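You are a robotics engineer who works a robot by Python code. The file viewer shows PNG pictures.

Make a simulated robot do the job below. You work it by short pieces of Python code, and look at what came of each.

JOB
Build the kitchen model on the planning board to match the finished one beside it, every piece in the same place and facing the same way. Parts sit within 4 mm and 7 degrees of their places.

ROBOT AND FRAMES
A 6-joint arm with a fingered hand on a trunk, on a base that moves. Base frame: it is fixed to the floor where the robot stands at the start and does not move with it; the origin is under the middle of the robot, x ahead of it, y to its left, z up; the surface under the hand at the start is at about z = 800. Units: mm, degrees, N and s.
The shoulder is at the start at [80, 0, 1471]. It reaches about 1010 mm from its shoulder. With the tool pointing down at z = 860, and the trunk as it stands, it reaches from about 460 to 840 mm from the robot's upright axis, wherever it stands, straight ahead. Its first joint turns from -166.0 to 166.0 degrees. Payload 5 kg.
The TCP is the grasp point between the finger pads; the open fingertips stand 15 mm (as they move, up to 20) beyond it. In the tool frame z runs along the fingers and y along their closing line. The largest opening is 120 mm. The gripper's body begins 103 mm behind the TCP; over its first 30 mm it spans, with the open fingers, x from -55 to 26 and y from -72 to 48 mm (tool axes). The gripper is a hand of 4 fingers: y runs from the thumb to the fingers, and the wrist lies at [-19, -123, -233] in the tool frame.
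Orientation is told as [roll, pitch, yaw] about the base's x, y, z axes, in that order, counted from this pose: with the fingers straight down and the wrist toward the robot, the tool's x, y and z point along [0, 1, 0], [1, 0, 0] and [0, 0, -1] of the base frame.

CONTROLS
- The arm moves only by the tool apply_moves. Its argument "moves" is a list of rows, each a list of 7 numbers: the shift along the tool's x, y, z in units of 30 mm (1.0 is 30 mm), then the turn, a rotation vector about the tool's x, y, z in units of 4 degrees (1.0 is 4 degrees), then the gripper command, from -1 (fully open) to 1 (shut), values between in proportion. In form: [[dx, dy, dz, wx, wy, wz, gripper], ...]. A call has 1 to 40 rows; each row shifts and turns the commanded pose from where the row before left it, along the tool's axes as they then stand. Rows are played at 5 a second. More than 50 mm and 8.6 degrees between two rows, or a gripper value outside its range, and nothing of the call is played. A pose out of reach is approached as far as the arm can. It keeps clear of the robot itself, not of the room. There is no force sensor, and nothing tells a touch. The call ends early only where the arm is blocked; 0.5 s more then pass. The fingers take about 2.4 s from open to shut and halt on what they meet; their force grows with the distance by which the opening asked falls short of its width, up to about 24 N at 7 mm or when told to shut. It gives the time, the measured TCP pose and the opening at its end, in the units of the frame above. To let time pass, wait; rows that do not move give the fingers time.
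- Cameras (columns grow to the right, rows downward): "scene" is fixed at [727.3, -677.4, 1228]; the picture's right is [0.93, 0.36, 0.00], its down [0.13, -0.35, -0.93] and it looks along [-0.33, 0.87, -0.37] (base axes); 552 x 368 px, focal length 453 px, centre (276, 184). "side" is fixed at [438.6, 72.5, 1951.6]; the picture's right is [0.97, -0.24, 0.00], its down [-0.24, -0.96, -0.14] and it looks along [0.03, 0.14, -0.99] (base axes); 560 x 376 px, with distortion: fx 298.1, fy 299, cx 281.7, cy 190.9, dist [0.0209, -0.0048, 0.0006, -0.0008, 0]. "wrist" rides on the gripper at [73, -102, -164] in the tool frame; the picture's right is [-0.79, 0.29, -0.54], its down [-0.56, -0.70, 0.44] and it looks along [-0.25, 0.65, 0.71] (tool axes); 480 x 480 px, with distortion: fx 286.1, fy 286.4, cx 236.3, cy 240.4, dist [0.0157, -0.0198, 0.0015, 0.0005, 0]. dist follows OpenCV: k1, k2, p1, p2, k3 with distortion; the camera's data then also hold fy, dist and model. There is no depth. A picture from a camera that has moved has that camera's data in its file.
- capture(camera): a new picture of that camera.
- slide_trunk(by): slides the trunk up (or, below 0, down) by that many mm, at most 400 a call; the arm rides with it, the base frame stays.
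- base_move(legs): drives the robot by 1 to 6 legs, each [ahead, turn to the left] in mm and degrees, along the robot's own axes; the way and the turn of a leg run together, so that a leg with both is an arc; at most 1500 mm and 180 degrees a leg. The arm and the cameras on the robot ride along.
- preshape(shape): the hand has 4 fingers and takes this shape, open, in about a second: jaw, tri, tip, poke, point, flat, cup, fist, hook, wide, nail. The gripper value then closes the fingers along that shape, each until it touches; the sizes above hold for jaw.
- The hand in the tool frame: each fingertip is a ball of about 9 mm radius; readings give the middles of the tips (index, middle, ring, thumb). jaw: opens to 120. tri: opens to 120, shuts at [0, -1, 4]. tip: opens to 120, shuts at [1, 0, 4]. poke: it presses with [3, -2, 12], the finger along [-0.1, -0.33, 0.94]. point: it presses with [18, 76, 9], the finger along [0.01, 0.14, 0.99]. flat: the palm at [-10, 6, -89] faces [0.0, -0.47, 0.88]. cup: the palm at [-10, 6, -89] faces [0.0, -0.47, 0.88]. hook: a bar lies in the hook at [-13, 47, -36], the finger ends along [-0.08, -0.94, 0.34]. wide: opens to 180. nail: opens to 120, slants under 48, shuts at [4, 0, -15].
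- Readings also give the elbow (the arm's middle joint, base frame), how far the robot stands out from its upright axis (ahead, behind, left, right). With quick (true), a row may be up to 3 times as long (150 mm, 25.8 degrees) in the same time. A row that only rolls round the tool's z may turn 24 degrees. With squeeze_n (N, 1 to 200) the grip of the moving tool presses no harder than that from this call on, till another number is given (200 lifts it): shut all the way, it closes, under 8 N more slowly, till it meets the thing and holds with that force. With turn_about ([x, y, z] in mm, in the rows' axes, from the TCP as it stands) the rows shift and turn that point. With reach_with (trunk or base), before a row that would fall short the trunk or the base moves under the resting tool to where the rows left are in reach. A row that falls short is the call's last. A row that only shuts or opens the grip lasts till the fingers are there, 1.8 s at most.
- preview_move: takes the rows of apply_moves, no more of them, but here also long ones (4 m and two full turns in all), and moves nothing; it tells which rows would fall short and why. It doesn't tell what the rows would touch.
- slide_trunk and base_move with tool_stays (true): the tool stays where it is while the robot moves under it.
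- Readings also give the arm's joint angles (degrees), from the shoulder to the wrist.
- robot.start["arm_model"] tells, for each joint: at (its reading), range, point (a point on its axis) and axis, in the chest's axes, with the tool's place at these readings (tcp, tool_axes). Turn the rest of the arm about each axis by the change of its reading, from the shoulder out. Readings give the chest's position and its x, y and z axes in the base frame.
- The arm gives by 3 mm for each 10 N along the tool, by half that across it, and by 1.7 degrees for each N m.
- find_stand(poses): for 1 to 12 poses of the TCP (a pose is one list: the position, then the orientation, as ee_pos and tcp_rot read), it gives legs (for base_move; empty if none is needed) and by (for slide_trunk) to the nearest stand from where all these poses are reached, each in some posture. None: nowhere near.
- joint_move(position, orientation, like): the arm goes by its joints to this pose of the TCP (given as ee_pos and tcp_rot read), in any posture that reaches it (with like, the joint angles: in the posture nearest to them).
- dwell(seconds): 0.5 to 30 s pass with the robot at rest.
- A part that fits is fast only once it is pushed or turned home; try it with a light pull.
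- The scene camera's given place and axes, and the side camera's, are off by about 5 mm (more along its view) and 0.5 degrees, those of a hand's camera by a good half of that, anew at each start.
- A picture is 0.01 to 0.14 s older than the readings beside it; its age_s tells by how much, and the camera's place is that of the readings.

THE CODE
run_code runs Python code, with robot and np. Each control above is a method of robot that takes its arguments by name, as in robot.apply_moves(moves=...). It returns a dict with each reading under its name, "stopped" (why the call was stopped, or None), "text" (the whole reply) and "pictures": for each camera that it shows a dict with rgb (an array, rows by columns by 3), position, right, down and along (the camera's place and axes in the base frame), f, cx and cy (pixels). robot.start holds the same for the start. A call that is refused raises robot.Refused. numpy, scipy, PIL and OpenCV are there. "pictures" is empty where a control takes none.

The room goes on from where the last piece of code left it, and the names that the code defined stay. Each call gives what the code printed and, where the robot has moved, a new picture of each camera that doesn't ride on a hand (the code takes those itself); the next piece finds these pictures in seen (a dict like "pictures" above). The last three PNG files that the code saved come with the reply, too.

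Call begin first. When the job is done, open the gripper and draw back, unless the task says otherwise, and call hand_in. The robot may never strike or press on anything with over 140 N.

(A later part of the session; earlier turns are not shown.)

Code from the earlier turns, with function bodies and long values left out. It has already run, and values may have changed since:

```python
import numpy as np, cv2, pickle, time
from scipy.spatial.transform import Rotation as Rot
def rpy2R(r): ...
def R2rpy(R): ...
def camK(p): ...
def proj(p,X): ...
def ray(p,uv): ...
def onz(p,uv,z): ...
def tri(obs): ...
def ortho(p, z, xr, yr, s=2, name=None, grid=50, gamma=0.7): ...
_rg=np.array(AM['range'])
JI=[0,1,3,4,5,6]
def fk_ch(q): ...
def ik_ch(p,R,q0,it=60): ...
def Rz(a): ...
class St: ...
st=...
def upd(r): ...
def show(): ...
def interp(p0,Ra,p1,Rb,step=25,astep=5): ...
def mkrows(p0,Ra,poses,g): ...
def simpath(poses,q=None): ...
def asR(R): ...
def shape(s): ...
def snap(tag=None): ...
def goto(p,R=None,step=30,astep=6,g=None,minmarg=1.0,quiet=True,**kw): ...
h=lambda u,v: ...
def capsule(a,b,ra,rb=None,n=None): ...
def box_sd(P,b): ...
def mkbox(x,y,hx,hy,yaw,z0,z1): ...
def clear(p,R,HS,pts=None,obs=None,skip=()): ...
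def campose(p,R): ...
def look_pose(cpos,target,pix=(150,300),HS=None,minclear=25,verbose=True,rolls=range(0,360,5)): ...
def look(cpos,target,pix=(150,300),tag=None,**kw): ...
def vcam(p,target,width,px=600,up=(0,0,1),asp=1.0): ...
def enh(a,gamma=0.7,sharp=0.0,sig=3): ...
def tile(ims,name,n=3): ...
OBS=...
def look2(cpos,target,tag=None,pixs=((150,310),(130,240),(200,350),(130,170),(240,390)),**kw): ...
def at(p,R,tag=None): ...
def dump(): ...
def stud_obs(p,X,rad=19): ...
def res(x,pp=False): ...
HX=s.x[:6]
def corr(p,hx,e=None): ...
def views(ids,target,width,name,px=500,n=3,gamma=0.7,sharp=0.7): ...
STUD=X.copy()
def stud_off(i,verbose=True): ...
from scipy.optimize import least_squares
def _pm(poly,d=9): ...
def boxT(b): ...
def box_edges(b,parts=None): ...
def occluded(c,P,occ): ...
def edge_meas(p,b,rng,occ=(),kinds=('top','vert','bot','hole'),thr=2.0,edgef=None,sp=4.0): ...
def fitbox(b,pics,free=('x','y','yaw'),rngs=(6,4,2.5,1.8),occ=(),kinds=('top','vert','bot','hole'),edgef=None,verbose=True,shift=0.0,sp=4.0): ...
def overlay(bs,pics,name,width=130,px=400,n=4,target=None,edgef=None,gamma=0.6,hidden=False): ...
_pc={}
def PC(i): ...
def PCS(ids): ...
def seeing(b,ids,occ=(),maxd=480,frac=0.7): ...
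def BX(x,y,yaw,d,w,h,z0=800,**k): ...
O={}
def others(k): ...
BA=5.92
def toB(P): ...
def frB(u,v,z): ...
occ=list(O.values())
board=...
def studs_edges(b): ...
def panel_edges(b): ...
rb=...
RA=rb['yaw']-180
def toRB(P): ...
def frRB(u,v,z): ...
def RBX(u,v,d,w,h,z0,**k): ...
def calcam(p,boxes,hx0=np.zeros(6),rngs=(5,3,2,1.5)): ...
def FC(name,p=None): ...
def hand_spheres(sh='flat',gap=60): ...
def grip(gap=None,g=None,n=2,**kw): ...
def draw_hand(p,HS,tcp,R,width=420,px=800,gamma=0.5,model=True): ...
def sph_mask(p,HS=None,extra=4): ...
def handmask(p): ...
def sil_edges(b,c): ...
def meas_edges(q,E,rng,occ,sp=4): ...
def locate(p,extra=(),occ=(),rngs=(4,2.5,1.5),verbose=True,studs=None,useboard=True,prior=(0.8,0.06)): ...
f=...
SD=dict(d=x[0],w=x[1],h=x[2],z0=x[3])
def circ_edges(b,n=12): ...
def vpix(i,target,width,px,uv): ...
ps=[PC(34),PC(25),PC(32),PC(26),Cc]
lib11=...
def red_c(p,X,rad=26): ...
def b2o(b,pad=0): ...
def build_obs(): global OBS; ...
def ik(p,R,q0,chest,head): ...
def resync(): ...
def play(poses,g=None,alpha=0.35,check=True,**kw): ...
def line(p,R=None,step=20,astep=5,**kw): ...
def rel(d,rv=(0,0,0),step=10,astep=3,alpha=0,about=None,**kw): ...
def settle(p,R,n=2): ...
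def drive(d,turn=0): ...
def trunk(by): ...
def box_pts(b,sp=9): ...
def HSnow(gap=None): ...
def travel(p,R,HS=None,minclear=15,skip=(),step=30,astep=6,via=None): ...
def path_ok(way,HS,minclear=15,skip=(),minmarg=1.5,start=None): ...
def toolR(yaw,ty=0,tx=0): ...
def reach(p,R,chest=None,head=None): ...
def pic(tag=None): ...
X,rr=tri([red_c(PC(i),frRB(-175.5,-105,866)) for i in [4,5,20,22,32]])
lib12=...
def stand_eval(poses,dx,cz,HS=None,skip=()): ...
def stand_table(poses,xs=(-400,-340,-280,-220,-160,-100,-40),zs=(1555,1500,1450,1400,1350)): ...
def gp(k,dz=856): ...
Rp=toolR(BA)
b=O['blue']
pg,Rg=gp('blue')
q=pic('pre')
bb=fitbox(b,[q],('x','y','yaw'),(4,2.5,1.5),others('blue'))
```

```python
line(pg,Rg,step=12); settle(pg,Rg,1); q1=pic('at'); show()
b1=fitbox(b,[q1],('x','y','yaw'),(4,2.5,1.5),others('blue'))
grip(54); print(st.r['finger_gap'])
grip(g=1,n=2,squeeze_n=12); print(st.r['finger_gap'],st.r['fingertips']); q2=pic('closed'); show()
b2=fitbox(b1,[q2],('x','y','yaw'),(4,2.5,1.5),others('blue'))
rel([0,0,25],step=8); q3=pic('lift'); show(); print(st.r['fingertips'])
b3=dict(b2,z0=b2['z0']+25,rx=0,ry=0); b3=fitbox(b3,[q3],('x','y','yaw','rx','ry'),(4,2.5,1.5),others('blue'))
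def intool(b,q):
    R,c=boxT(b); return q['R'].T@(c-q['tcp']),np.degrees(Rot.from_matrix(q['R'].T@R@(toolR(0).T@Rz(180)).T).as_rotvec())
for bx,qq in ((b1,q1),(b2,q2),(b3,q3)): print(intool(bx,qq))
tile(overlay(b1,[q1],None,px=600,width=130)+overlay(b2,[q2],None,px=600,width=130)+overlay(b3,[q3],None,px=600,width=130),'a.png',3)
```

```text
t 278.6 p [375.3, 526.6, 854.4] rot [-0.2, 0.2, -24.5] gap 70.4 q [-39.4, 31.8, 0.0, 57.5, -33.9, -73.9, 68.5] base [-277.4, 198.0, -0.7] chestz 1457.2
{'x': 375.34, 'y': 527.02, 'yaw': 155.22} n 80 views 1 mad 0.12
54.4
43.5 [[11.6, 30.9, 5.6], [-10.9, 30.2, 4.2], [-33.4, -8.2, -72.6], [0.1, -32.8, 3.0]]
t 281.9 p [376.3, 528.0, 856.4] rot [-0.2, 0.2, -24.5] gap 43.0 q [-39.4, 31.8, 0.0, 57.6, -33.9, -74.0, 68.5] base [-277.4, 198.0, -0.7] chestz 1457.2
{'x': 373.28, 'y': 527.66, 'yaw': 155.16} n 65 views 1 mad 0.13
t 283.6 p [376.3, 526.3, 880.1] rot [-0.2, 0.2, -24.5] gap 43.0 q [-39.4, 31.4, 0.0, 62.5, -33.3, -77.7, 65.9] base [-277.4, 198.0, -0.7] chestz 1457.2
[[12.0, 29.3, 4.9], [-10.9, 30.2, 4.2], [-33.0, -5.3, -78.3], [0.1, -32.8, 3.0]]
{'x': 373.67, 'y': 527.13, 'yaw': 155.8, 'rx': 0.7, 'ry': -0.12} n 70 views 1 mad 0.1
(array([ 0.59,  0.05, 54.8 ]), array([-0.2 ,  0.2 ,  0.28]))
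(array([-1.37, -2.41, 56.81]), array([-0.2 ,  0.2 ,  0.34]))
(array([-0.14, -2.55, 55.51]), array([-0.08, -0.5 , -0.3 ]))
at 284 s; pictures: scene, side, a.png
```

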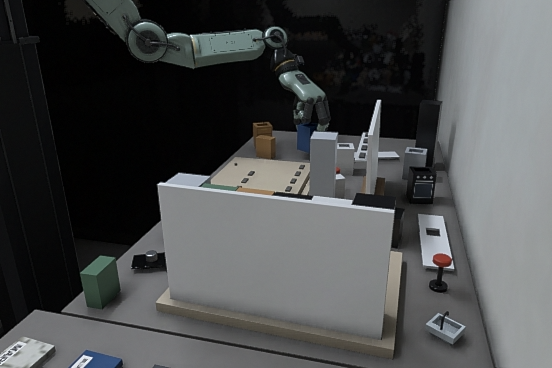

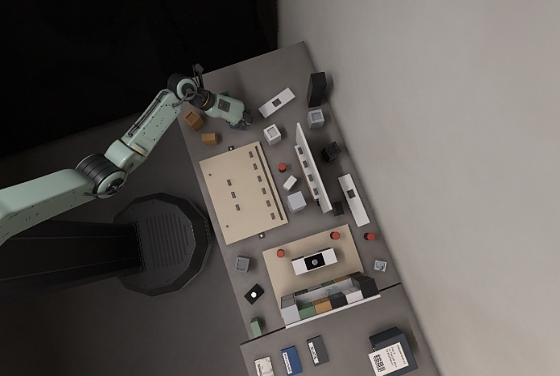

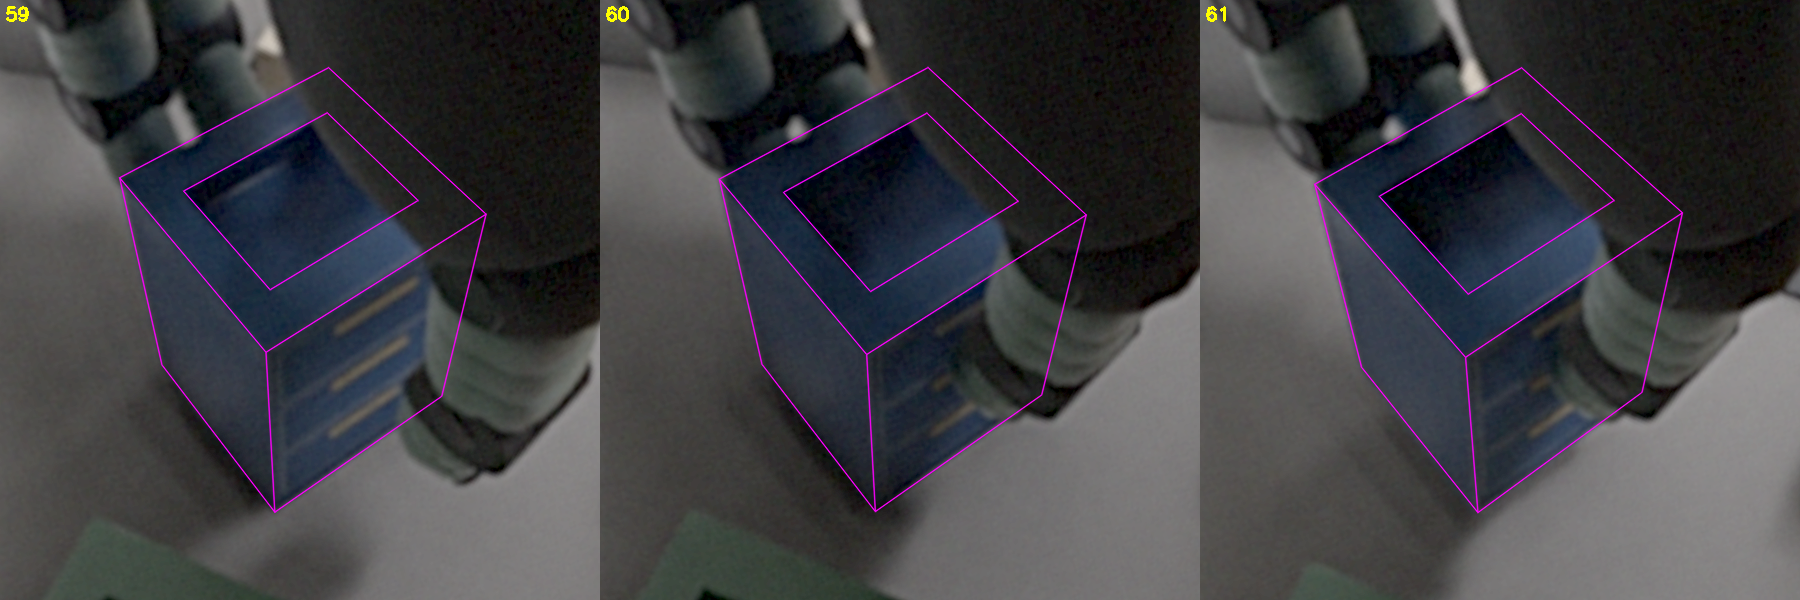

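```python
cp_=np.array([p['R'].T@(p['position']-p['tcp']) for p in st.pics]); print(cp_.mean(0),cp_.std(0))
cr_=Rot.from_matrix([p['R'].T@np.array([p['right'],p['down'],p['along']]).T for p in st.pics]); print(np.degrees((cr_*cr_.mean().inv()).as_rotvec()).std(0))
CP0=cp_.mean(0); CR0=cr_.mean().as_matrix()
lib13 = r'''
ZB=814.3
def cam_at(p,tcp,R):
    q=dict(p); q['position']=tcp+R@CP0; q['right'],q['down'],q['along']=(R@CR0).T; q=corr(q,HX); q['tcp']=np.array(tcp,float); q['R']=R; return q
def cam2tool(q):
    c0=cam_at(q,np.zeros(3),np.eye(3)); A0=np.array([c0['right'],c0['down'],c0['along']]).T; A=np.array([q['right'],q['down'],q['along']]).T
    R=A@A0.T; return q['position']-R@c0['position'],R
def T2box(b,R,c):
    b=dict(b); y,rx,ry=Rot.from_matrix(R).as_euler('ZYX',degrees=True)[[0,2,1]]
    b.update(x=c[0],y=c[1],z0=c[2],yaw=y%360,rx=rx,ry=ry); return b
def EF(b): return panel_edges if 'lz' in b else box_edges
def hold(k,b,tcp,R):
    Rb,c=boxT(b); st.held=dict(k=k,b=dict(b),Rt=R.T@Rb,ct=R.T@(c-tcp))
    P=box_pts(b)
    if 'lz' in b: P=np.vstack([P]+[np.linspace(e[0],e[1],20) for e in panel_edges(b) if e[4]=='ledge'])
    st.held['pts']=(P-tcp)@R
    O.pop(k,None); build_obs()
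def held_box(tcp=None,R=None):
    tcp=st.cp if tcp is None else tcp; R=st.cR if R is None else R; H=st.held
    return T2box(H['b'],R@H['Rt'],tcp+R@H['ct'])
def inhand(p,free=('x','y','yaw','rx','ry'),rngs=(3,2,1.5),update=True,verbose=True,kinds=('top','vert','bot','hole','ledge'),occ=()):
    q=cam_at(p,p['tcp'],p['R']); b0=held_box(p['tcp'],p['R'])
    b=fitbox(b0,[q],free,rngs,occ,verbose=False,sp=2.5,edgef=EF(b0),kinds=kinds)
    if verbose: print('inhand d',np.round([b['x']-b0['x'],b['y']-b0['y'],b['z0']-b0['z0'],(b['yaw']-b0['yaw']+180)%360-180,b['rx']-b0['rx'],b['ry']-b0['ry']],2))
    if update:
        Rb,c=boxT(b); st.held['Rt']=p['R'].T@Rb; st.held['ct']=p['R'].T@(c-p['tcp'])
    return b,q
PLACED=[]
def where(p,extra=None,verbose=False,**kw):
    hb=held_box(p['tcp'],p['R']); hb=dict(hb,d=hb['d']+4,w=hb['w']+4,h=hb['h']+4,z0=hb['z0']-2)
    q=locate(p,extra=[O[k] for k in PLACED] if extra is None else extra,occ=[hb],verbose=verbose,prior=(2.0,0.12),**kw)
    t,R=cam2tool(q); q['tcp'],q['R']=t,R
    return held_box(t,R),q
def rep(b,u=0,v=0,z=0,yaw=180): 
    c=toB([b['x'],b['y'],b['z0']]); return np.round([c[0]-u,c[1]-v,c[2]-z,(b['yaw']-BA-yaw+180)%360-180,b.get('rx',0),b.get('ry',0)],2)
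def tool_for(c,yaw,rx=0,ry=0):
    Rb=boxT(dict(x=0,y=0,z0=0,yaw=yaw,rx=rx,ry=ry))[0]; R=Rb@st.held['Rt'].T
    return np.array(c,float)-R@st.held['ct'],R
def servo(u,v,z,yaw=180,n=4,tol=0.4,ih=True,ihfree=('x','y','yaw','rx','ry'),**kw):
    for i in range(n+1):
        p=pic('servo')
        if ih: inhand(p,ihfree,verbose=(i==0))
        b,q=where(p,**kw); e=rep(b,u,v,z,yaw); print(' servo',e)
        if (np.abs(e[:2]).max()<tol and abs(e[2])<1.0 and np.abs(e[3:]).max()<0.45) or i==n: break
        Rb,c=boxT(b); dR=Rot.from_matrix(Rz(BA+yaw)@Rb.T).as_rotvec(degrees=True)
        if np.abs(dR).max()<0.25: dR*=0
        cc=st.cp+st.cR@st.held['ct']
        rel((frB(u,v,z)-c)*(1 if i==0 else 0.8),dR,about=cc)
    return b,q
def chk(u,v,z,yaw=180,free=('x','y','yaw','rx','ry'),update=False,**kw):
    p=pic('chk'); b,q=where(p,**kw); e=rep(b,u,v,z,yaw)
    old=(st.held['Rt'],st.held['ct']); inhand(p,free,verbose=False); b2=held_box(q['tcp'],q['R'])
    if not update: st.held['Rt'],st.held['ct']=old
    print(' rigid',e,' refit',rep(b2,u,v,z,yaw),'cmd z',round(float(held_box()['z0']-z),1),'read z',round(float(held_box(st.p,st.R)['z0']-z),1)); return b2,q
'''
open('lib13.py','w').write(lib13); exec(lib13)
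hold('blue',dict(b3,z0=q3['tcp'][2]-55.8),q3['tcp'],q3['R']); inhand(q3)
u,v=-115.24,51.1
rel([0,0,70],step=20,alpha=0.3)
p,R=tool_for(frB(u,v,ZB+40),BA+180); travel(p,R)
p,R=tool_for(frB(u,v,ZB+8),BA+180); line(p,R,step=10)
b,q=servo(u,v,ZB+7)
overlay([b,board]+[BX(X[0],X[1],BA,SD['d'],SD['w'],SD['h'],SD['z0']) for X in STUD[:9]],[q],'a.png',px=900,width=260)
```

```text
[  73.2  -102.63 -163.17] [1.16 0.96 0.97]
[0.07 0.08 0.08]
inhand d [ 0.95 -0.09  0.    0.07  0.28 -0.02]
inhand d [-0.4   1.38  0.   -0.62 -1.33 -0.52]
 servo [-1.37  0.64 -0.33 -0.92 -1.29 -0.33]
 servo [-0.27  0.6   0.32  0.03 -0.35 -0.1 ]
 servo [ 0.    0.1  -0.36  0.03  0.15  0.03]
at 291 s; pictures: scene, side, a.png
```

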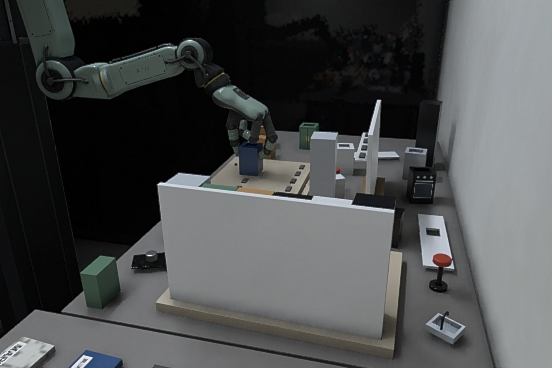

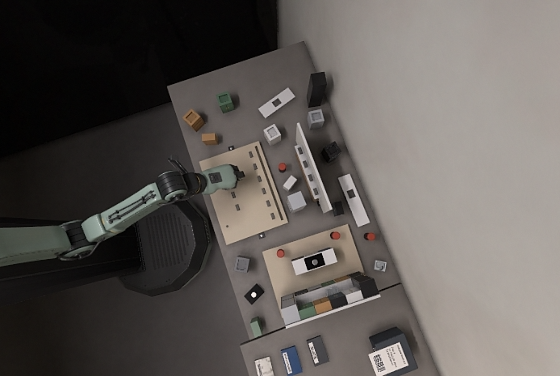

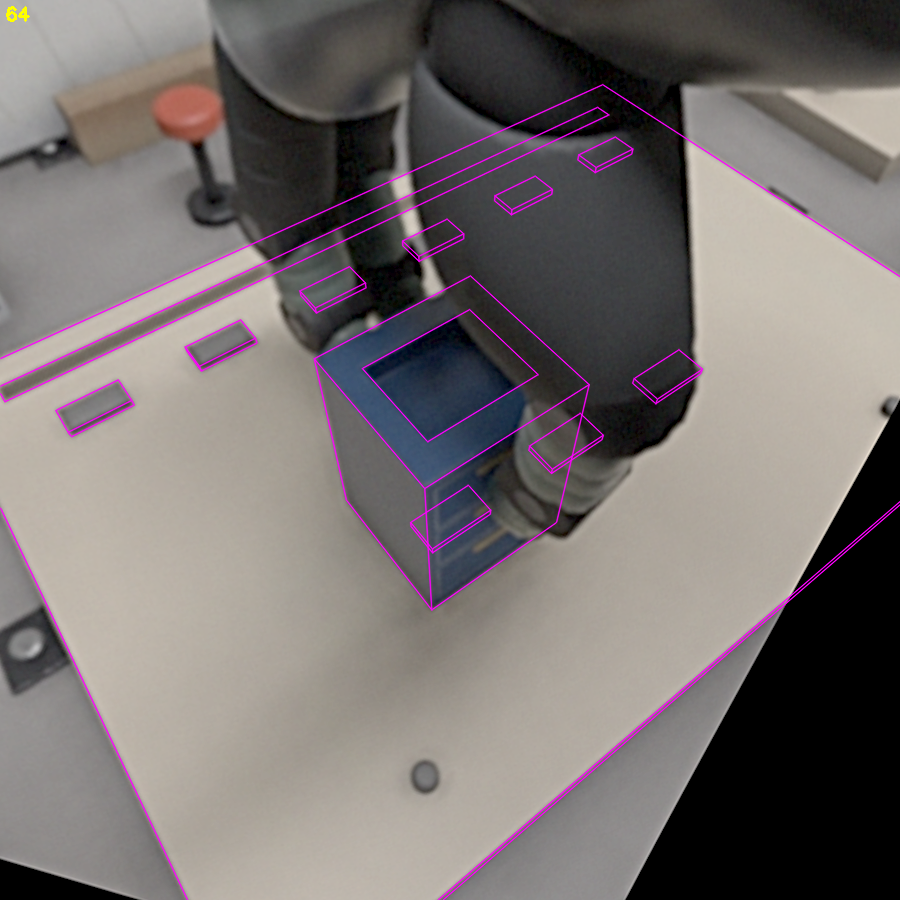

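```python
for dz in (-3,-1.5,-1.5,-1,-1,-1):
    rel([0,0,dz]); b,q=chk(u,v,ZB)
overlay([b],[q],'a.png',px=700,width=130)
```

```text
rigid [-0.03  0.14  4.08  0.03  0.16  0.04]  refit [-0.2   0.21  4.08 -1.06  0.28  0.06] cmd z 5.1 read z 4.6
 rigid [-0.    0.14  1.99  0.05  0.13 -0.01]  refit [-0.26  0.2   1.99 -1.02  0.24 -0.02] cmd z 3.6 read z 1.1
 rigid [-0.64  0.06  1.52  0.    0.14  0.03]  refit [-0.75  0.09  1.52 -0.27  0.02 -0.  ] cmd z 2.1 read z 2.0
 rigid [-0.6   0.09  1.43 -0.    0.15  0.03]  refit [-0.71  0.1   1.43 -0.25  0.01 -0.04] cmd z 1.1 read z 1.9
 rigid [-0.29  0.18  0.92 -0.02  0.16  0.18]  refit [-0.49  0.09  0.92 -0.24 -0.06  0.06] cmd z 0.1 read z 1.5
 rigid [-0.29  0.22  0.95 -0.02  0.16  0.17]  refit [-0.5   0.09  0.95 -0.24 -0.    0.03] cmd z -0.9 read z 1.5
at 296 s; pictures: scene, side, a.png
```

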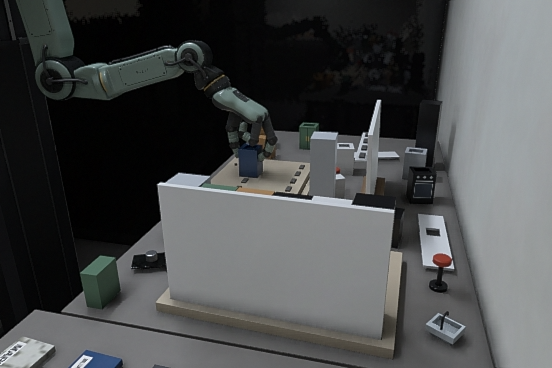

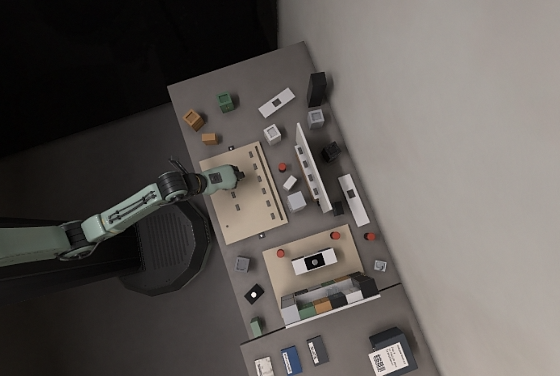

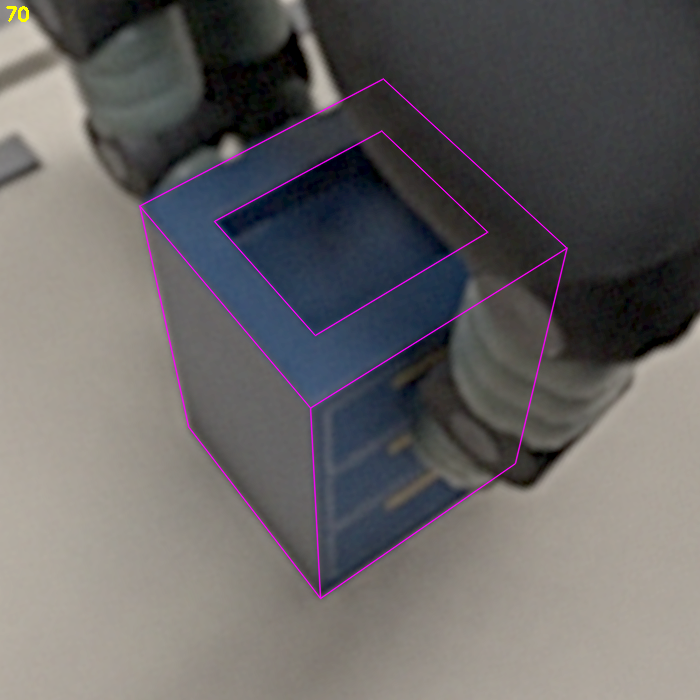

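```python
for dz in (-1,-1):
    rel([0,0,dz]); b,q=chk(u,v,ZB)
rel([0,0,2]); chk(u,v,ZB)
for d in ([0,1.5,0],[0,1.5,0],[0,-3,0],[0,-1.5,0],[0,-1.5,0],[0,3,0]):
    rel(Rz(BA)@np.array(d,float)); print(d,end=''); b,q=chk(u,v,ZB)
```

```text
rigid [-0.07  0.24  0.68 -0.03  0.14  0.23]  refit [-0.39  0.07  0.68 -0.23 -0.06 -0.01] cmd z -1.9 read z 1.9
 rigid [ 0.37  0.22 -0.32  0.02  0.14  0.25]  refit [ 0.08 -0.14 -0.32 -0.1  -0.2  -0.12] cmd z -2.9 read z -0.2
 rigid [ 0.28  0.18 -0.06  0.03  0.15  0.12]  refit [-0.06 -0.06 -0.06 -0.21 -0.21 -0.14] cmd z -0.9 read z 0.1
[0, 1.5, 0] rigid [ 0.25  0.41 -0.07 -0.01  0.19  0.14]  refit [-0.06 -0.02 -0.07 -0.11 -0.14 -0.16] cmd z -0.9 read z 0.1
[0, 1.5, 0] rigid [ 0.42  1.28  0.05 -0.1   0.22  0.08]  refit [ 0.1   0.13  0.05 -0.02  0.13 -0.17] cmd z -0.9 read z 0.6
[0, -3, 0] rigid [ 0.29  0.54 -0.16  0.04  0.18  0.19]  refit [ 0.08  0.18 -0.16 -0.03 -0.17 -0.05] cmd z -0.9 read z 0.8
[0, -1.5, 0] rigid [ 0.22 -0.86 -0.11  0.08  0.09  0.15]  refit [ 0.03 -0.84 -0.11 -0.68 -0.21 -0.13] cmd z -0.9 read z 0.0
[0, -1.5, 0] rigid [ 0.23 -1.51 -0.03  0.12  0.02  0.16]  refit [ 0.07 -1.15 -0.03 -0.87 -0.36 -0.14] cmd z -0.9 read z 0.0
[0, 3, 0] rigid [ 0.21 -0.72 -0.06 -0.03  0.17  0.08]  refit [ 0.01 -0.88 -0.06 -0.59 -0.13 -0.06] cmd z -0.9 read z -0.8
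at 305 s; pictures: scene, side
```

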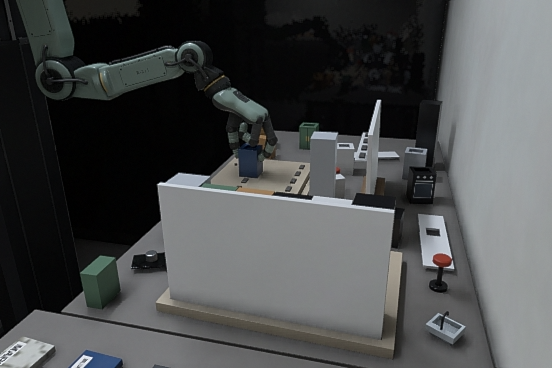

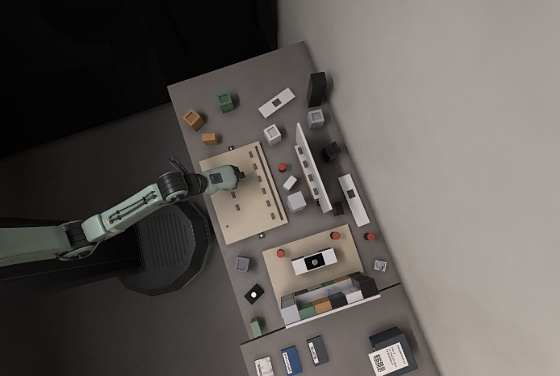

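```python
rel(Rz(BA)@np.array([0,1.2,0])); chk(u,v,ZB)
rel([0,0,2]); chk(u,v,ZB)
rel([0,0,1.5]); chk(u,v,ZB)
rel([0,0,-4.5]); chk(u,v,ZB)
```

```text
rigid [ 0.45  0.42  0.18 -0.01  0.17 -0.04]  refit [ 0.25 -0.18  0.18  0.4  -0.16 -0.06] cmd z -0.9 read z 0.9
 rigid [ 0.18  0.99  0.5   0.01  0.16 -0.08]  refit [-0.01  0.07  0.5   0.39  0.18  0.04] cmd z 1.1 read z 1.4
 rigid [-0.1   1.09  1.74  0.02  0.17 -0.02]  refit [-0.22  0.08  1.74 -0.71  1.06  0.07] cmd z 2.6 read z 2.6
 rigid [ 0.68  0.8  -0.1  -0.01  0.16  0.23]  refit [ 0.42  0.13 -0.11 -0.08 -0.05 -0.06] cmd z -1.9 read z -0.5
at 309 s; pictures: scene, side
```

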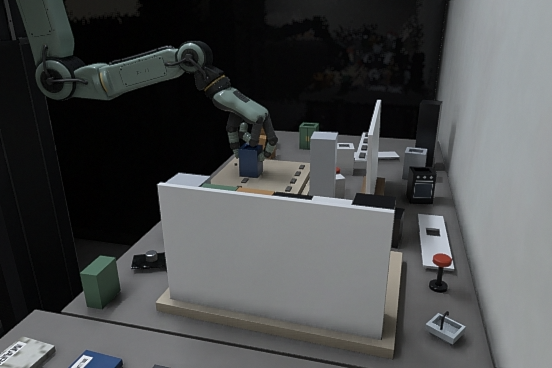

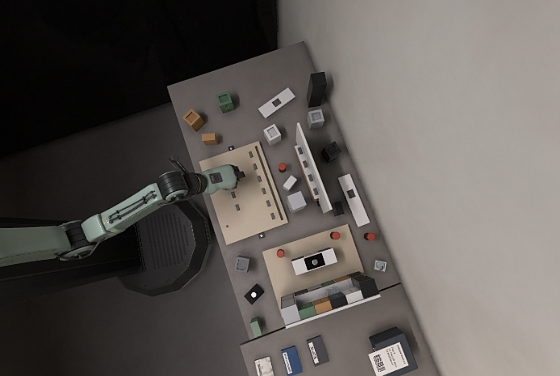

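```python
lib14 = r'''
def release(gap,up=40,b=None):
    b=held_box() if b is None else b
    k=st.held['k']; grip(gap,n=2); st.held=None; O[k]=b; 
    if up: rel([0,0,up],step=10,alpha=0.3)
    build_obs()
GAM=1.0
def edge_meas(p,b,rng,occ=(),kinds=('top','vert','bot','hole'),thr=1.6,edgef=None,sp=4.0):
    if 'fl' not in p or p.get('flg')!=GAM:
        p['fl']=cv2.GaussianBlur((p['rgb'].astype(np.float32)/255)**GAM,(0,0),0.6); p['flg']=GAM
    F=p['fl']; c=p['position']; M=handmask(p); out=[]; Hh,Ww=F.shape[:2]
    for k,(A,B,n1,n2,kind) in enumerate((edgef or box_edges)(b)):
        if kind not in kinds: continue
        v=c-(A+B)/2; v/=np.linalg.norm(v); d1,d2=n1@v,n2@v
        if max(d1,d2)<0.08: continue
        L=np.linalg.norm(B-A); n=max(2,int(L/sp)); m=min(0.2,3/L); t=np.linspace(m,1-m,n)
        P=A+(B-A)*t[:,None]; uv=proj(p,P); uv2=proj(p,P+(B-A)/L); T=uv2-uv; Ln=np.linalg.norm(T,axis=1)
        if Ln.mean()*L<4: continue
        T/=Ln[:,None]+1e-9; N=np.c_[-T[:,1],T[:,0]]
        ok=(uv[:,0]>rng+2)&(uv[:,0]<Ww-rng-3)&(uv[:,1]>rng+2)&(uv[:,1]<Hh-rng-3)
        if not ok.any(): continue
        if M is not None: ok&=M[np.clip(uv[:,1].astype(int),0,479),np.clip(uv[:,0].astype(int),0,479)]==0
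        if len(occ): ok&=~occluded(c,P,occ)
        s=np.arange(-rng-1,rng+1.01,0.25)
        for i in np.where(ok)[0]:
            G=uv[i]+s[None,:,None]*N[i]+np.array([-1.5,0,1.5])[:,None,None]*T[i]
            pr=cv2.remap(F,G[...,0].astype(np.float32),G[...,1].astype(np.float32),cv2.INTER_CUBIC).mean(0)
            mu=max(float(pr.mean()),1e-4); pr=pr*255*0.8/GAM*mu**(0.8/GAM-1)
            g=np.linalg.norm(pr[4:]-pr[:-4],axis=1)/1.732; ss=s[2:-2]
            loc=np.where((g[1:-1]>=g[:-2])&(g[1:-1]>g[2:])&(g[1:-1]>thr))[0]+1
            if not len(loc): continue
            j=loc[np.argmax(np.sqrt(g[loc])*np.exp(-0.5*(ss[loc]/(rng*0.7))**2))]
            o=ss[j]+0.125*(g[j-1]-g[j+1])/(g[j-1]-2*g[j]+g[j+1]-1e-9)
            out.append((k,t[i],uv[i]+o*N[i],N[i],min(1,g[j]/8)*(0.5 if kind=='bot' else 1)))
    return out
'''
open('lib14.py','w').write(lib14); exec(lib14)
rel(Rz(BA)@np.array([-0.3,-0.8,0.8])); 
c=frB(u,v,0); release(66,60,BX(c[0],c[1],BA+180,48,50,70.7,ZB,hd=28,hw=34,hx=0)); PLACED.append('blue')
q=locate(pic(),occ=[O['blue']],prior=(2,0.12)); bb=fitbox(O['blue'],[q],('x','y','yaw'),(3,2,1.5)); print(rep(bb,u,v,ZB))
sc=FC('scene'); bs_=fitbox(bb,[q,sc],('x','y','yaw','z0'),(3,2,1.5),others('blue')); print(rep(bs_,u,v,ZB))
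tile(overlay(bb,[q,sc],None,px=600,width=130),'a.png')
for GAM in (1.0,1.5,2.2):
    print(GAM)
    for k,ids in (('white',[28,18,8,12,7,15,16]),('oven',[30,29,31]),('dark',[19,20,21,22,5]),('orange',[15,14,16,17,3,13])):
        fitbox(O[k],PCS(ids),('x','y','d','w','h','hd','hw'),(2.5,1.8),others(k),shift=0.7)
    fitbox(board,PCS([4,7,8,9,10,11,12,13,27,28]),('x','y','yaw','d','w','h','hd','hw','hx','hy'),(2,1.5),occ,kinds=('top','hole'),shift=0.7,sp=6)
```

```text
locate n 252 e [-1.95  0.06  0.03  0.06  0.01  0.01] mad 0.11
{'x': 288.08, 'y': 307.93, 'yaw': 186.27} n 128 views 1 mad 0.17
[ 0.1  -0.1   0.    0.35  0.    0.  ]
{'x': 287.86, 'y': 308.15, 'yaw': 186.21, 'z0': 814.94} n 276 views 2 mad 0.2
[-0.1   0.15  0.64  0.29  0.    0.  ]
1.0
{'x': 493.64, 'y': 444.83, 'd': 48.39, 'w': 50.2, 'h': 70.53, 'hd': 27.77, 'hw': 34.01} n 893 views 7 mad 0.15
{'x': 697.67, 'y': 326.72, 'd': 46.96, 'w': 49.21, 'h': 72.14, 'hd': 27.83, 'hw': 33.67} n 397 views 3 mad 0.12
{'x': 273.47, 'y': -1.03, 'd': 47.54, 'w': 49.81, 'h': 71.01, 'hd': 27.85, 'hw': 34.09} n 582 views 5 mad 0.14
{'x': 210.7, 'y': 575.24, 'd': 47.9, 'w': 49.54, 'h': 71.1, 'hd': 28.22, 'hw': 34.16} n 743 views 6 mad 0.17
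{'x': 331.45, 'y': 260.71, 'yaw': 5.98, 'd': 247.78, 'w': 341.12, 'h': 14.03, 'hd': 8.55, 'hw': 308.24, 'hx': 105.95, 'hy': 0.11} n 2310 views 10 mad 0.1
1.5
{'x': 493.63, 'y': 444.81, 'd': 48.28, 'w': 50.04, 'h': 70.54, 'hd': 27.96, 'hw': 34.19} n 905 views 7 mad 0.14
{'x': 697.63, 'y': 326.78, 'd': 47.09, 'w': 49.42, 'h': 72.59, 'hd': 28.09, 'hw': 33.88} n 398 views 3 mad 0.11
{'x': 273.42, 'y': -1.09, 'd': 47.61, 'w': 49.84, 'h': 71.21, 'hd': 28.02, 'hw': 34.29} n 578 views 5 mad 0.13
{'x': 210.7, 'y': 575.17, 'd': 47.76, 'w': 49.52, 'h': 71.25, 'hd': 28.38, 'hw': 34.29} n 747 views 6 mad 0.14
{'x': 331.4, 'y': 260.69, 'yaw': 5.98, 'd': 247.52, 'w': 340.84, 'h': 14.02, 'hd': 8.92, 'hw': 308.66, 'hx': 105.97, 'hy': -0.0} n 2312 views 10 mad 0.1
2.2
{'x': 493.61, 'y': 444.78, 'd': 48.09, 'w': 49.81, 'h': 70.52, 'hd': 28.3, 'hw': 34.43} n 903 views 7 mad 0.15
{'x': 697.55, 'y': 326.83, 'd': 47.27, 'w': 49.59, 'h': 73.11, 'hd': 28.43, 'hw': 34.2} n 388 views 3 mad 0.11
{'x': 273.38, 'y': -1.16, 'd': 47.72, 'w': 49.91, 'h': 71.48, 'hd': 28.22, 'hw': 34.49} n 583 views 5 mad 0.12
{'x': 210.68, 'y': 575.12, 'd': 47.61, 'w': 49.45, 'h': 71.39, 'hd': 28.61, 'hw': 34.48} n 742 views 6 mad 0.13
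{'x': 331.34, 'y': 260.68, 'yaw': 5.98, 'd': 247.24, 'w': 340.57, 'h': 13.99, 'hd': 9.37, 'hw': 308.86, 'hx': 106.01, 'hy': 0.02} n 2312 views 10 mad 0.09
at 313 s; pictures: scene, side, a.png
```

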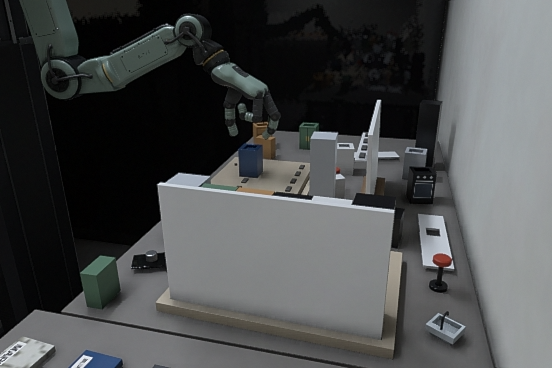

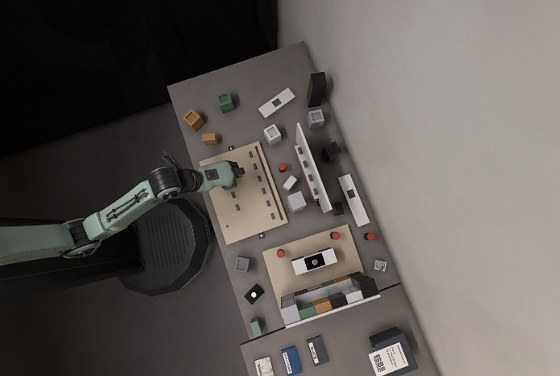

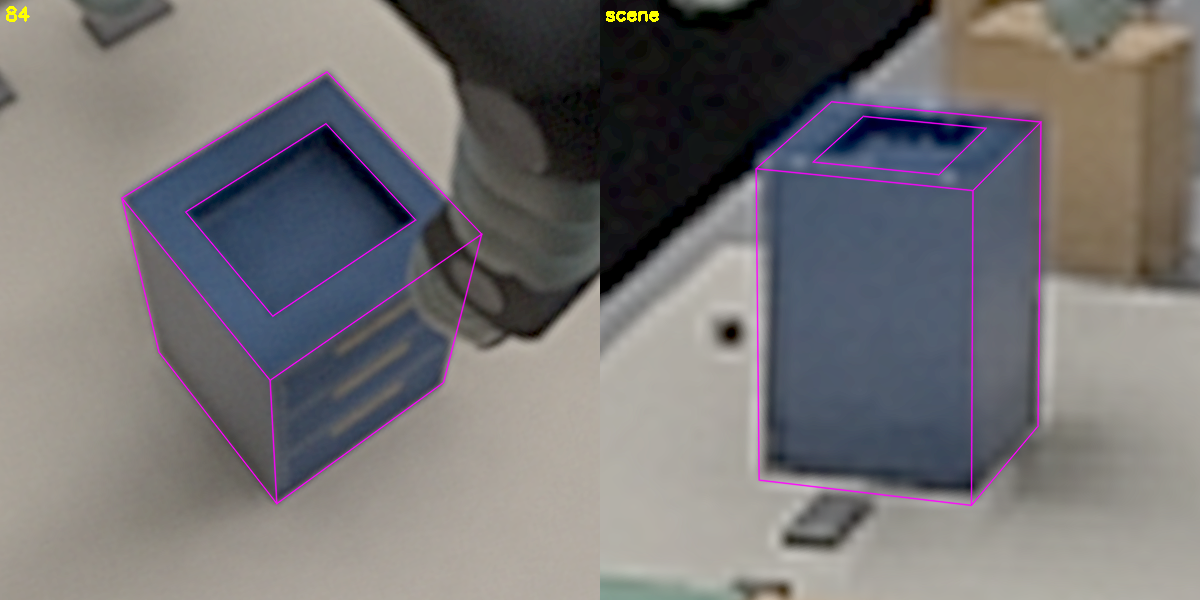

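```python
GAM=2.2
board=fitbox(board,PCS([4,7,8,9,10,11,12,13,27,28]),('x','y','yaw','d','w','h','hd','hw','hx','hy'),(2,1.5),occ,kinds=('top','hole'),shift=0.7,sp=6)
ids=[4,7,8,9,10,11,12,13,27,28]; x=np.array([12,24,3,814.])
for rng in (2.5,1.5):
    D=[]
    for i in ids:
        q=PC(i)
        for j,Xs in enumerate(STUD[:9]):
            b=BX(Xs[0],Xs[1],BA,x[0],x[1],x[2],x[3]); E=box_edges(b); idx=[k for k,e in enumerate(E) if (e[2]@(q['position']-e[0])>0)!=(e[3]@(q['position']-e[0])>0)]
            for k,t,uv,n,w in edge_meas(q,b,rng,occ,sp=2.5):
                if k in idx: D.append((ids.index(i),j,k,t,uv,n))
    I,J,K,T=[np.array([d[a] for d in D]) for a in range(4)];U=np.array([d[4] for d in D]);N=np.array([d[5] for d in D])
    s=least_squares(f,np.r_[x,np.zeros(30)],loss='soft_l1',f_scale=0.3); x=s.x[:4]; print(x)
SD=dict(d=x[0],w=x[1],h=x[2],z0=x[3])
for k in ['orange','green','blue','white','dark','oven','dish']: O[k].update(d=47.8,w=49.8,h=71.0,hd=28.4,hw=34.4)
qs=[PC(84)]
for p,r in ((frB(-150,130,930),[0,0,-70]),(frB(-160,-20,925),[0,-15,60]),(frB(-200,60,880),[0,-25,6])):
    travel(p,r); qs.append(pic())
qs=[locate(q,occ=[O['blue']],prior=(2,0.12)) for q in qs]
bb=fitbox(O['blue'],qs,('x','y','yaw','z0'),(3,2,1.5)); print(rep(bb,u,v,ZB))
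overlay(bb,qs,'a.png',px=450,width=130)
```

```text
{'x': 331.34, 'y': 260.68, 'yaw': 5.98, 'd': 247.24, 'w': 340.57, 'h': 13.99, 'hd': 9.37, 'hw': 308.86, 'hx': 106.01, 'hy': 0.02} n 2312 views 10 mad 0.09
[ 12.5   24.42   3.4  814.16]
[ 12.49  24.42   3.41 814.16]
Traceback (most recent call last):
  File "code40", line 19, in <module>
    travel(p,r); qs.append(pic())
    ~~~~~~^^^^^
Exception: no path [((30.6, 'blue'), 0), ((42.4, 'blue'), 0), ((42.1, 'blue'), 1), ((43.2, 'blue'), 0), ((43.7, 'blue'), 1), ((43.2, 'blue'), 0), ((43.5, 'blue'), 1), ((43.7, 'blue'), 0), ((43.0, 'blue'), 0)]
at 313 s; pictures: none, as the robot has not moved
```

```python
qs=[PC(84)]
for p,r in ((frB(-130,110,925),[0,0,-50]),(frB(-140,0,925),[0,-15,55]),(frB(-200,20,890),[0,-25,6])):
    try: travel(p,r); qs.append(pic())
    except Exception as e: print(e)
qs=[locate(q,occ=[O['blue']],prior=(2,0.12)) for q in qs]
bb=fitbox(O['blue'],qs,('x','y','yaw','z0'),(3,2,1.5)); print(rep(bb,u,v,ZB))
overlay(bb,qs,'a.png',px=450,width=130)
```

```text
no path [((21.7, 'blue'), 0), ((36.7, 'blue'), 0), ((45.1, 'blue'), 1), ((47.8, 'blue'), 0), ((48.6, 'blue'), 0), ((48.0, 'blue'), 1), ((48.4, 'blue'), 1), ((48.7, 'blue'), 1), ((48.3, 'blue'), 0)]
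locate n 251 e [-1.79  0.07 -0.1   0.06  0.02 -0.  ] mad 0.11
locate n 429 e [ 0.1   0.37  0.55 -0.05  0.06 -0.05] mad 0.08
locate n 317 e [ 0.09 -0.87 -0.64  0.01 -0.    0.12] mad 0.09
{'x': 287.59, 'y': 308.33, 'yaw': 185.85, 'z0': 815.22} n 354 views 3 mad 0.17
[-0.35  0.35  0.92 -0.07  0.    0.  ]
at 321 s; pictures: scene, side, a.png
```

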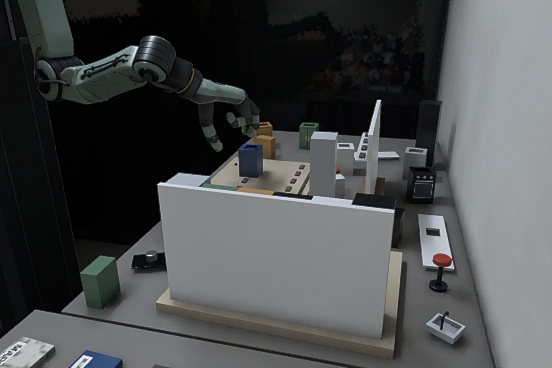

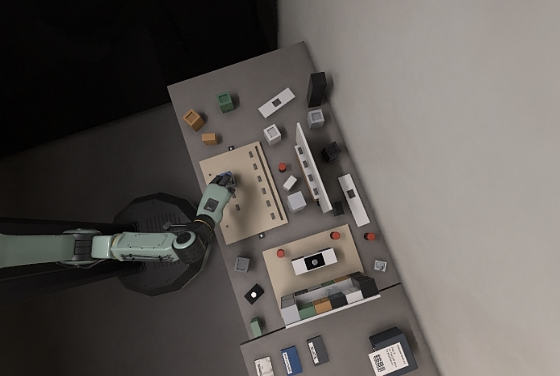

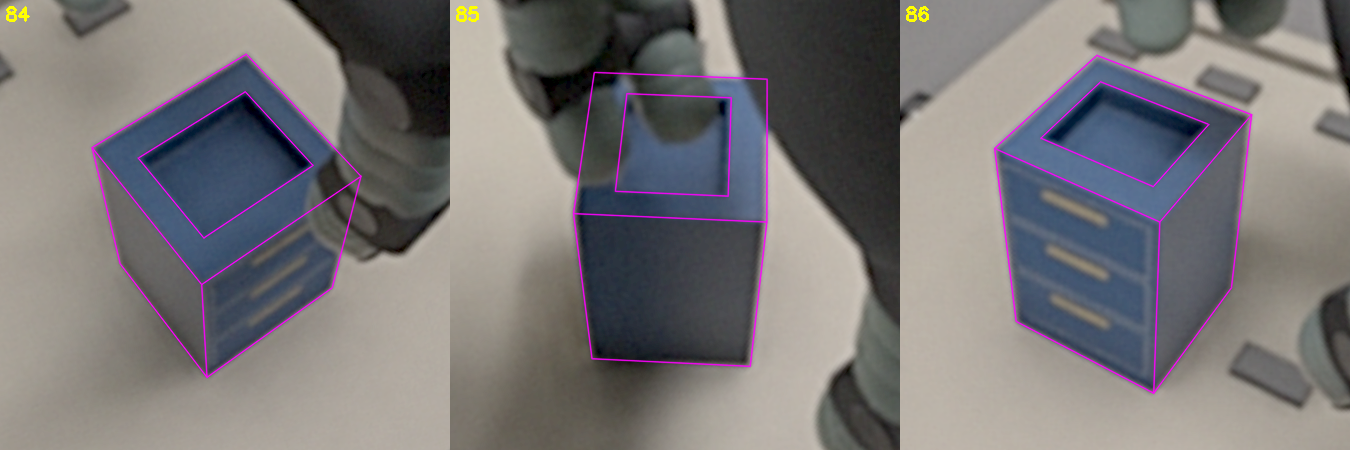

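```python
lib15 = r'''
ZS=815.1
def pic(tag=None):
    upd(robot.dwell(seconds=0.5)); p=snap(tag); i=len(st.pics)-1
    q=corr(p,HX); t,R=cam2tool(q); t=(t+p['tcp'])/2; R=Rot.from_matrix([R,p['R']]).mean().as_matrix()
    q=cam_at(p,t,R); q['id']=i; _pc[i]=q; return q
def plan_ok(p,R,HS,skip=(),tag=''):
    r=reach(p,R); c=clear(np.array(p,float),R,HS,None if r is None else r[3],skip=skip)
    print(tag,'clear',round(float(c[0]),1),c[1],'marg',None if r is None else round(r[2],1)); return c[0],r
def grasp_pose(b,ang=180,ty=0,tx=0,depth=14.5,yoff=0,xoff=0):
    R=toolR(b['yaw']-ang,ty,tx); Rv=toolR(b['yaw']-ang)
    p=np.array([b['x'],b['y'],b['z0']+b['h']-depth-4.5])-R@np.array([0,yoff,4.5])+Rv[:,0]*xoff
    return p,R
def approach(k,gap=68,hover=55,minclear=6,refit=True,via=None,**kw):
    b=O[k]; pg,Rg=grasp_pose(b,**kw); H=hand_spheres(st.r['shape'],gap)
    c,r=plan_ok(pg,Rg,H,(k,'table','board'),'grasp')
    if r is None or c<minclear or r[2]<2: raise Exception('bad grasp')
    if abs(st.r['finger_gap']-gap)>3: grip(gap)
    travel(pg+[0,0,hover],Rg,via=via); settle(pg+[0,0,hover],Rg,1); q=pic('pre')
    if refit:
        bb=fitbox(b,[q],('x','y','yaw'),(4,2.5,1.5),others(k),sp=2.5,edgef=EF(b)); d=np.array([bb['x']-b['x'],bb['y']-b['y'],bb['yaw']-b['yaw']]); print(' seen-known',d)
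        overlay(bb,[q],'pre.png',px=500,width=max(130,b['w']*1.3),edgef=EF(b))
        if np.abs(d).max()>3.5: raise Exception('object not where expected')
        b.update(x=b['x']+d[0]/2,y=b['y']+d[1]/2,yaw=b['yaw']+d[2]/2)
    return grasp_pose(b,**kw)
def descend(k,pg,Rg,minclear=3,skip=()):
    ok,c,m=path_ok([(pg,Rg)],HSnow(),minclear,skip=(k,'table','board')+tuple(skip))
    if not ok: raise Exception('descent blocked %s %s'%(c,m))
    line(pg+[0,0,12],Rg,step=12); line(pg,Rg,step=6); settle(pg,Rg,1)
def close_lift(k,width,sq=12,lift=25,free=('x','y','yaw','rx','ry'),pre=6):
    b=O[k]; z0=(st.cp[2]+st.p[2])/2
    if st.r['finger_gap']>width+pre+3.5: grip(width+pre)
    grip(g=1,n=2,squeeze_n=sq); q=pic('closed'); print(' gap',st.r['finger_gap'],st.r['fingertips'])
    t=q['tcp'].copy(); t[2]=(t[2]*2+st.cp[2]*2)/4
    hold(k,b,t,q['R']); inhand(q,('x','y','yaw'),(4,2.5,1.5))
    rel([0,0,8],step=4); rel([0,0,lift-8],step=8,alpha=0.3); q=pic('lift'); b,qq=inhand(q,free); print(' gap',st.r['finger_gap'],'ct',st.held['ct'])
    overlay(b,[qq],'lift.png',px=500,width=max(130,b['w']*1.3),edgef=EF(b))
def carry(u,v,z,yaw=180,**kw):
    p,R=tool_for(frB(u,v,z),BA+yaw); travel(p,R,**kw)
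def lower(u,v,z,yaw=180,step=10):
    p,R=tool_for(frB(u,v,z),BA+yaw); line(p,R,step=step)
def verify(k,u,v,z=None,extra=()):
    q=locate(pic(),extra=[O[x] for x in PLACED if x!=k],prior=(2,0.12),verbose=False)
    bb=fitbox(O[k],[q],('x','y','yaw'),(3,2,1.5),others(k),verbose=False,sp=2.5,edgef=EF(O[k])); print(' placed',k,rep(bb,u,v,O[k]['z0']))
    return bb,q
'''
open('lib15.py','w').write(lib15); exec(lib15)
O['blue']=dict(bb,z0=ZS); build_obs()
pg,Rg=approach('white'); descend('white',pg,Rg); close_lift('white',48)
u,v=-115.24,0
carry(u,v-4,ZS+85); lower(u,v-4,ZS+30)
b,q=servo(u,v-3,ZS+8,n=1)
b,q=servo(u,v-0.3,ZS+6)
overlay([b,O['blue']],[q],'a.png',px=700,width=170)
```

```text
grasp clear 19.4 panel marg 34.4
{'x': 493.85, 'y': 445.38, 'yaw': 196.45} n 206 views 1 mad 0.12
 seen-known [-0.2   0.55 -0.18]
 gap 43.8 [[10.9, 29.7, 3.9], [-10.8, 30.9, 4.3], [-33.0, -6.5, -76.8], [0.3, -31.5, 2.6]]
inhand d [-2.11 -1.36  0.   -0.04  0.    0.  ]
inhand d [-0.54  0.62  0.    0.25 -0.67 -0.33]
 gap 43.8 ct [ 0.26 -1.25 56.17]
inhand d [ 0.4  -0.13  0.   -0.05  0.07  0.35]
 servo [ 0.35 -1.79 20.14  0.24 -0.3   0.31]
 servo [-1.87  0.51 -0.8  -1.32  0.9  -0.56]
inhand d [-1.26 -0.04  0.   -0.25 -0.02 -0.84]
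 servo [-2.94 -2.03  1.34 -1.57  0.88 -1.37]
 servo [ 1.39  0.76  0.62 -0.19 -0.45  0.54]
 servo [-0.59  0.41  0.23  1.03 -0.53 -0.31]
 servo [ 0.36 -0.77  0.49 -0.01  0.39  0.12]
 servo [ 0.85  0.88  0.11  0.05 -0.91  0.46]
at 346 s; pictures: scene, side, pre.png, lift.png, a.png
```

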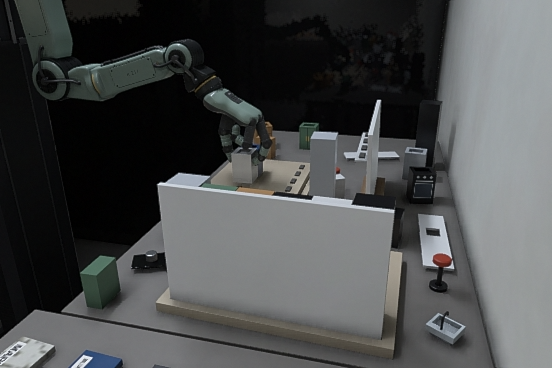

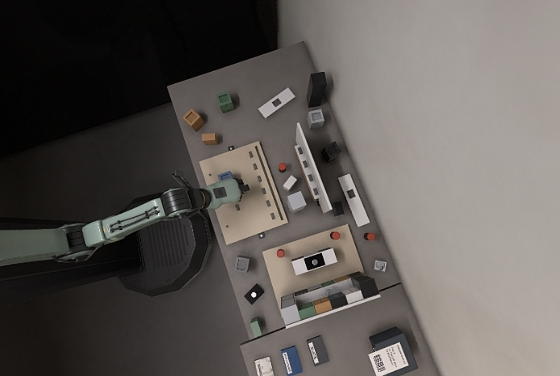

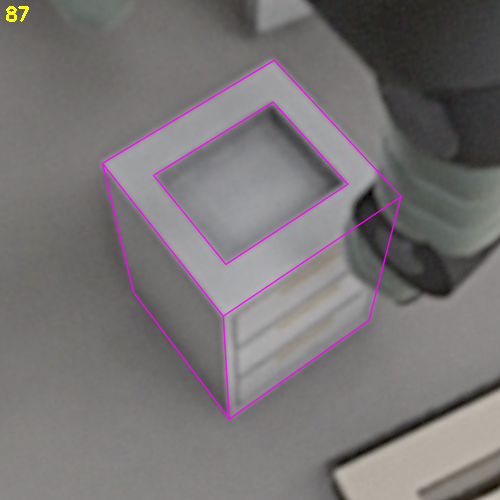

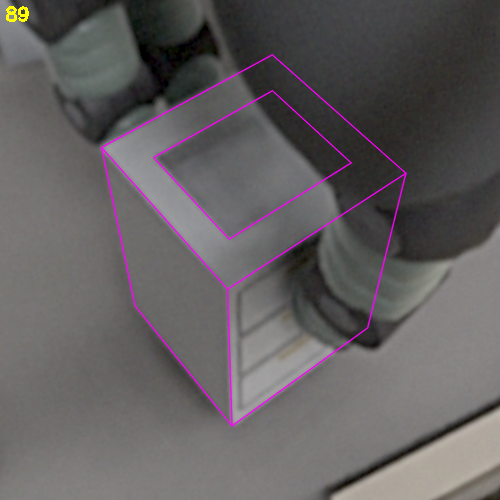

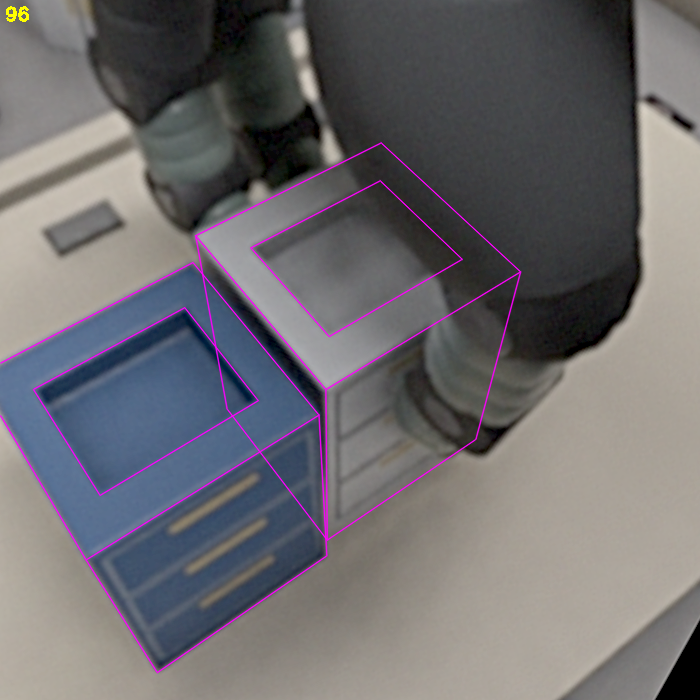

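```python
lib16 = r'''
def inhand_multi(ps,free=('x','y','yaw','rx','ry'),rngs=(3,2,1.5)):
    old=(st.held['Rt'],st.held['ct']); Rs=[];cs=[]
    for p in ps:
        st.held['Rt'],st.held['ct']=old
        inhand(p,free,rngs,verbose=False,occ=[b for k,b in O.items() if k!='refback']); Rs.append(st.held['Rt']); cs.append(st.held['ct'])
    Rm=Rot.from_matrix(Rs).mean(); cs=np.array(cs)
    st.held['Rt'],st.held['ct']=Rm.as_matrix(),cs.mean(0)
    print(' inhand ct',cs.mean(0),'spread',np.abs(cs-cs.mean(0)).max(0),np.abs((Rot.from_matrix(Rs)*Rm.inv()).as_rotvec(degrees=True)).max(0),'rot',Rot.from_matrix(Rm.as_matrix()@(toolR(0).T@Rz(180)).T).as_rotvec(degrees=True))
def servo(u,v,z,yaw=180,n=4,tol=0.4,**kw):
    for i in range(n+1):
        p=pic('servo'); b,q=where(p,**kw); e=rep(b,u,v,z,yaw); print(' servo',e)
        if (np.abs(e[:2]).max()<tol and abs(e[2])<1.0 and np.abs(e[3:]).max()<0.4) or i==n: break
        Rb,c=boxT(b); dR=Rot.from_matrix(Rz(BA+yaw)@Rb.T).as_rotvec(degrees=True)
        if np.abs(dR).max()<0.25: dR*=0
        cc=st.cp+st.cR@st.held['ct']
        rel((frB(u,v,z)-c)*(1 if i==0 else 0.85),dR,about=cc)
    return b,q
def chk(u,v,z,yaw=180,free=('x','y','yaw','rx','ry'),**kw):
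    p=pic('chk'); b,q=where(p,**kw); e=rep(b,u,v,z,yaw)
    old=(st.held['Rt'],st.held['ct']); inhand(p,free,verbose=False,occ=[x for k,x in O.items() if k!='refback']); b2=held_box(q['tcp'],q['R'])
    st.held['Rt'],st.held['ct']=old
    print(' rigid',e,' refit',rep(b2,u,v,z,yaw),'cmd z',round(float(held_box()['z0']-z),1),'read z',round(float(held_box(p['tcp'],p['R'])['z0']-z),1)); return b,q
'''
open('lib16.py','w').write(lib16); exec(lib16)
rel(Rz(BA)@np.array([0,-4,0])); rel([0,0,75],step=15,alpha=0.3); p1=pic()
inhand_multi([PC(89),PC(90),p1])
lower(u,v-4,ZS+8)
b,q=servo(u,v-0.2,ZS+6)
overlay([b,O['blue']],[q],'a.png',px=700,width=170)
```

```text
inhand ct [ 0.35 -1.39 56.19] spread [0.16 0.12 0.02] [0.03 0.17 0.22] rot [ 0.2   0.94 -0.25]
 servo [-0.51 -3.34  1.75  0.09  0.04  0.  ]
 servo [ 0.35 -0.28  0.05  0.1   0.04  0.  ]
at 352 s; pictures: scene, side, a.png
```

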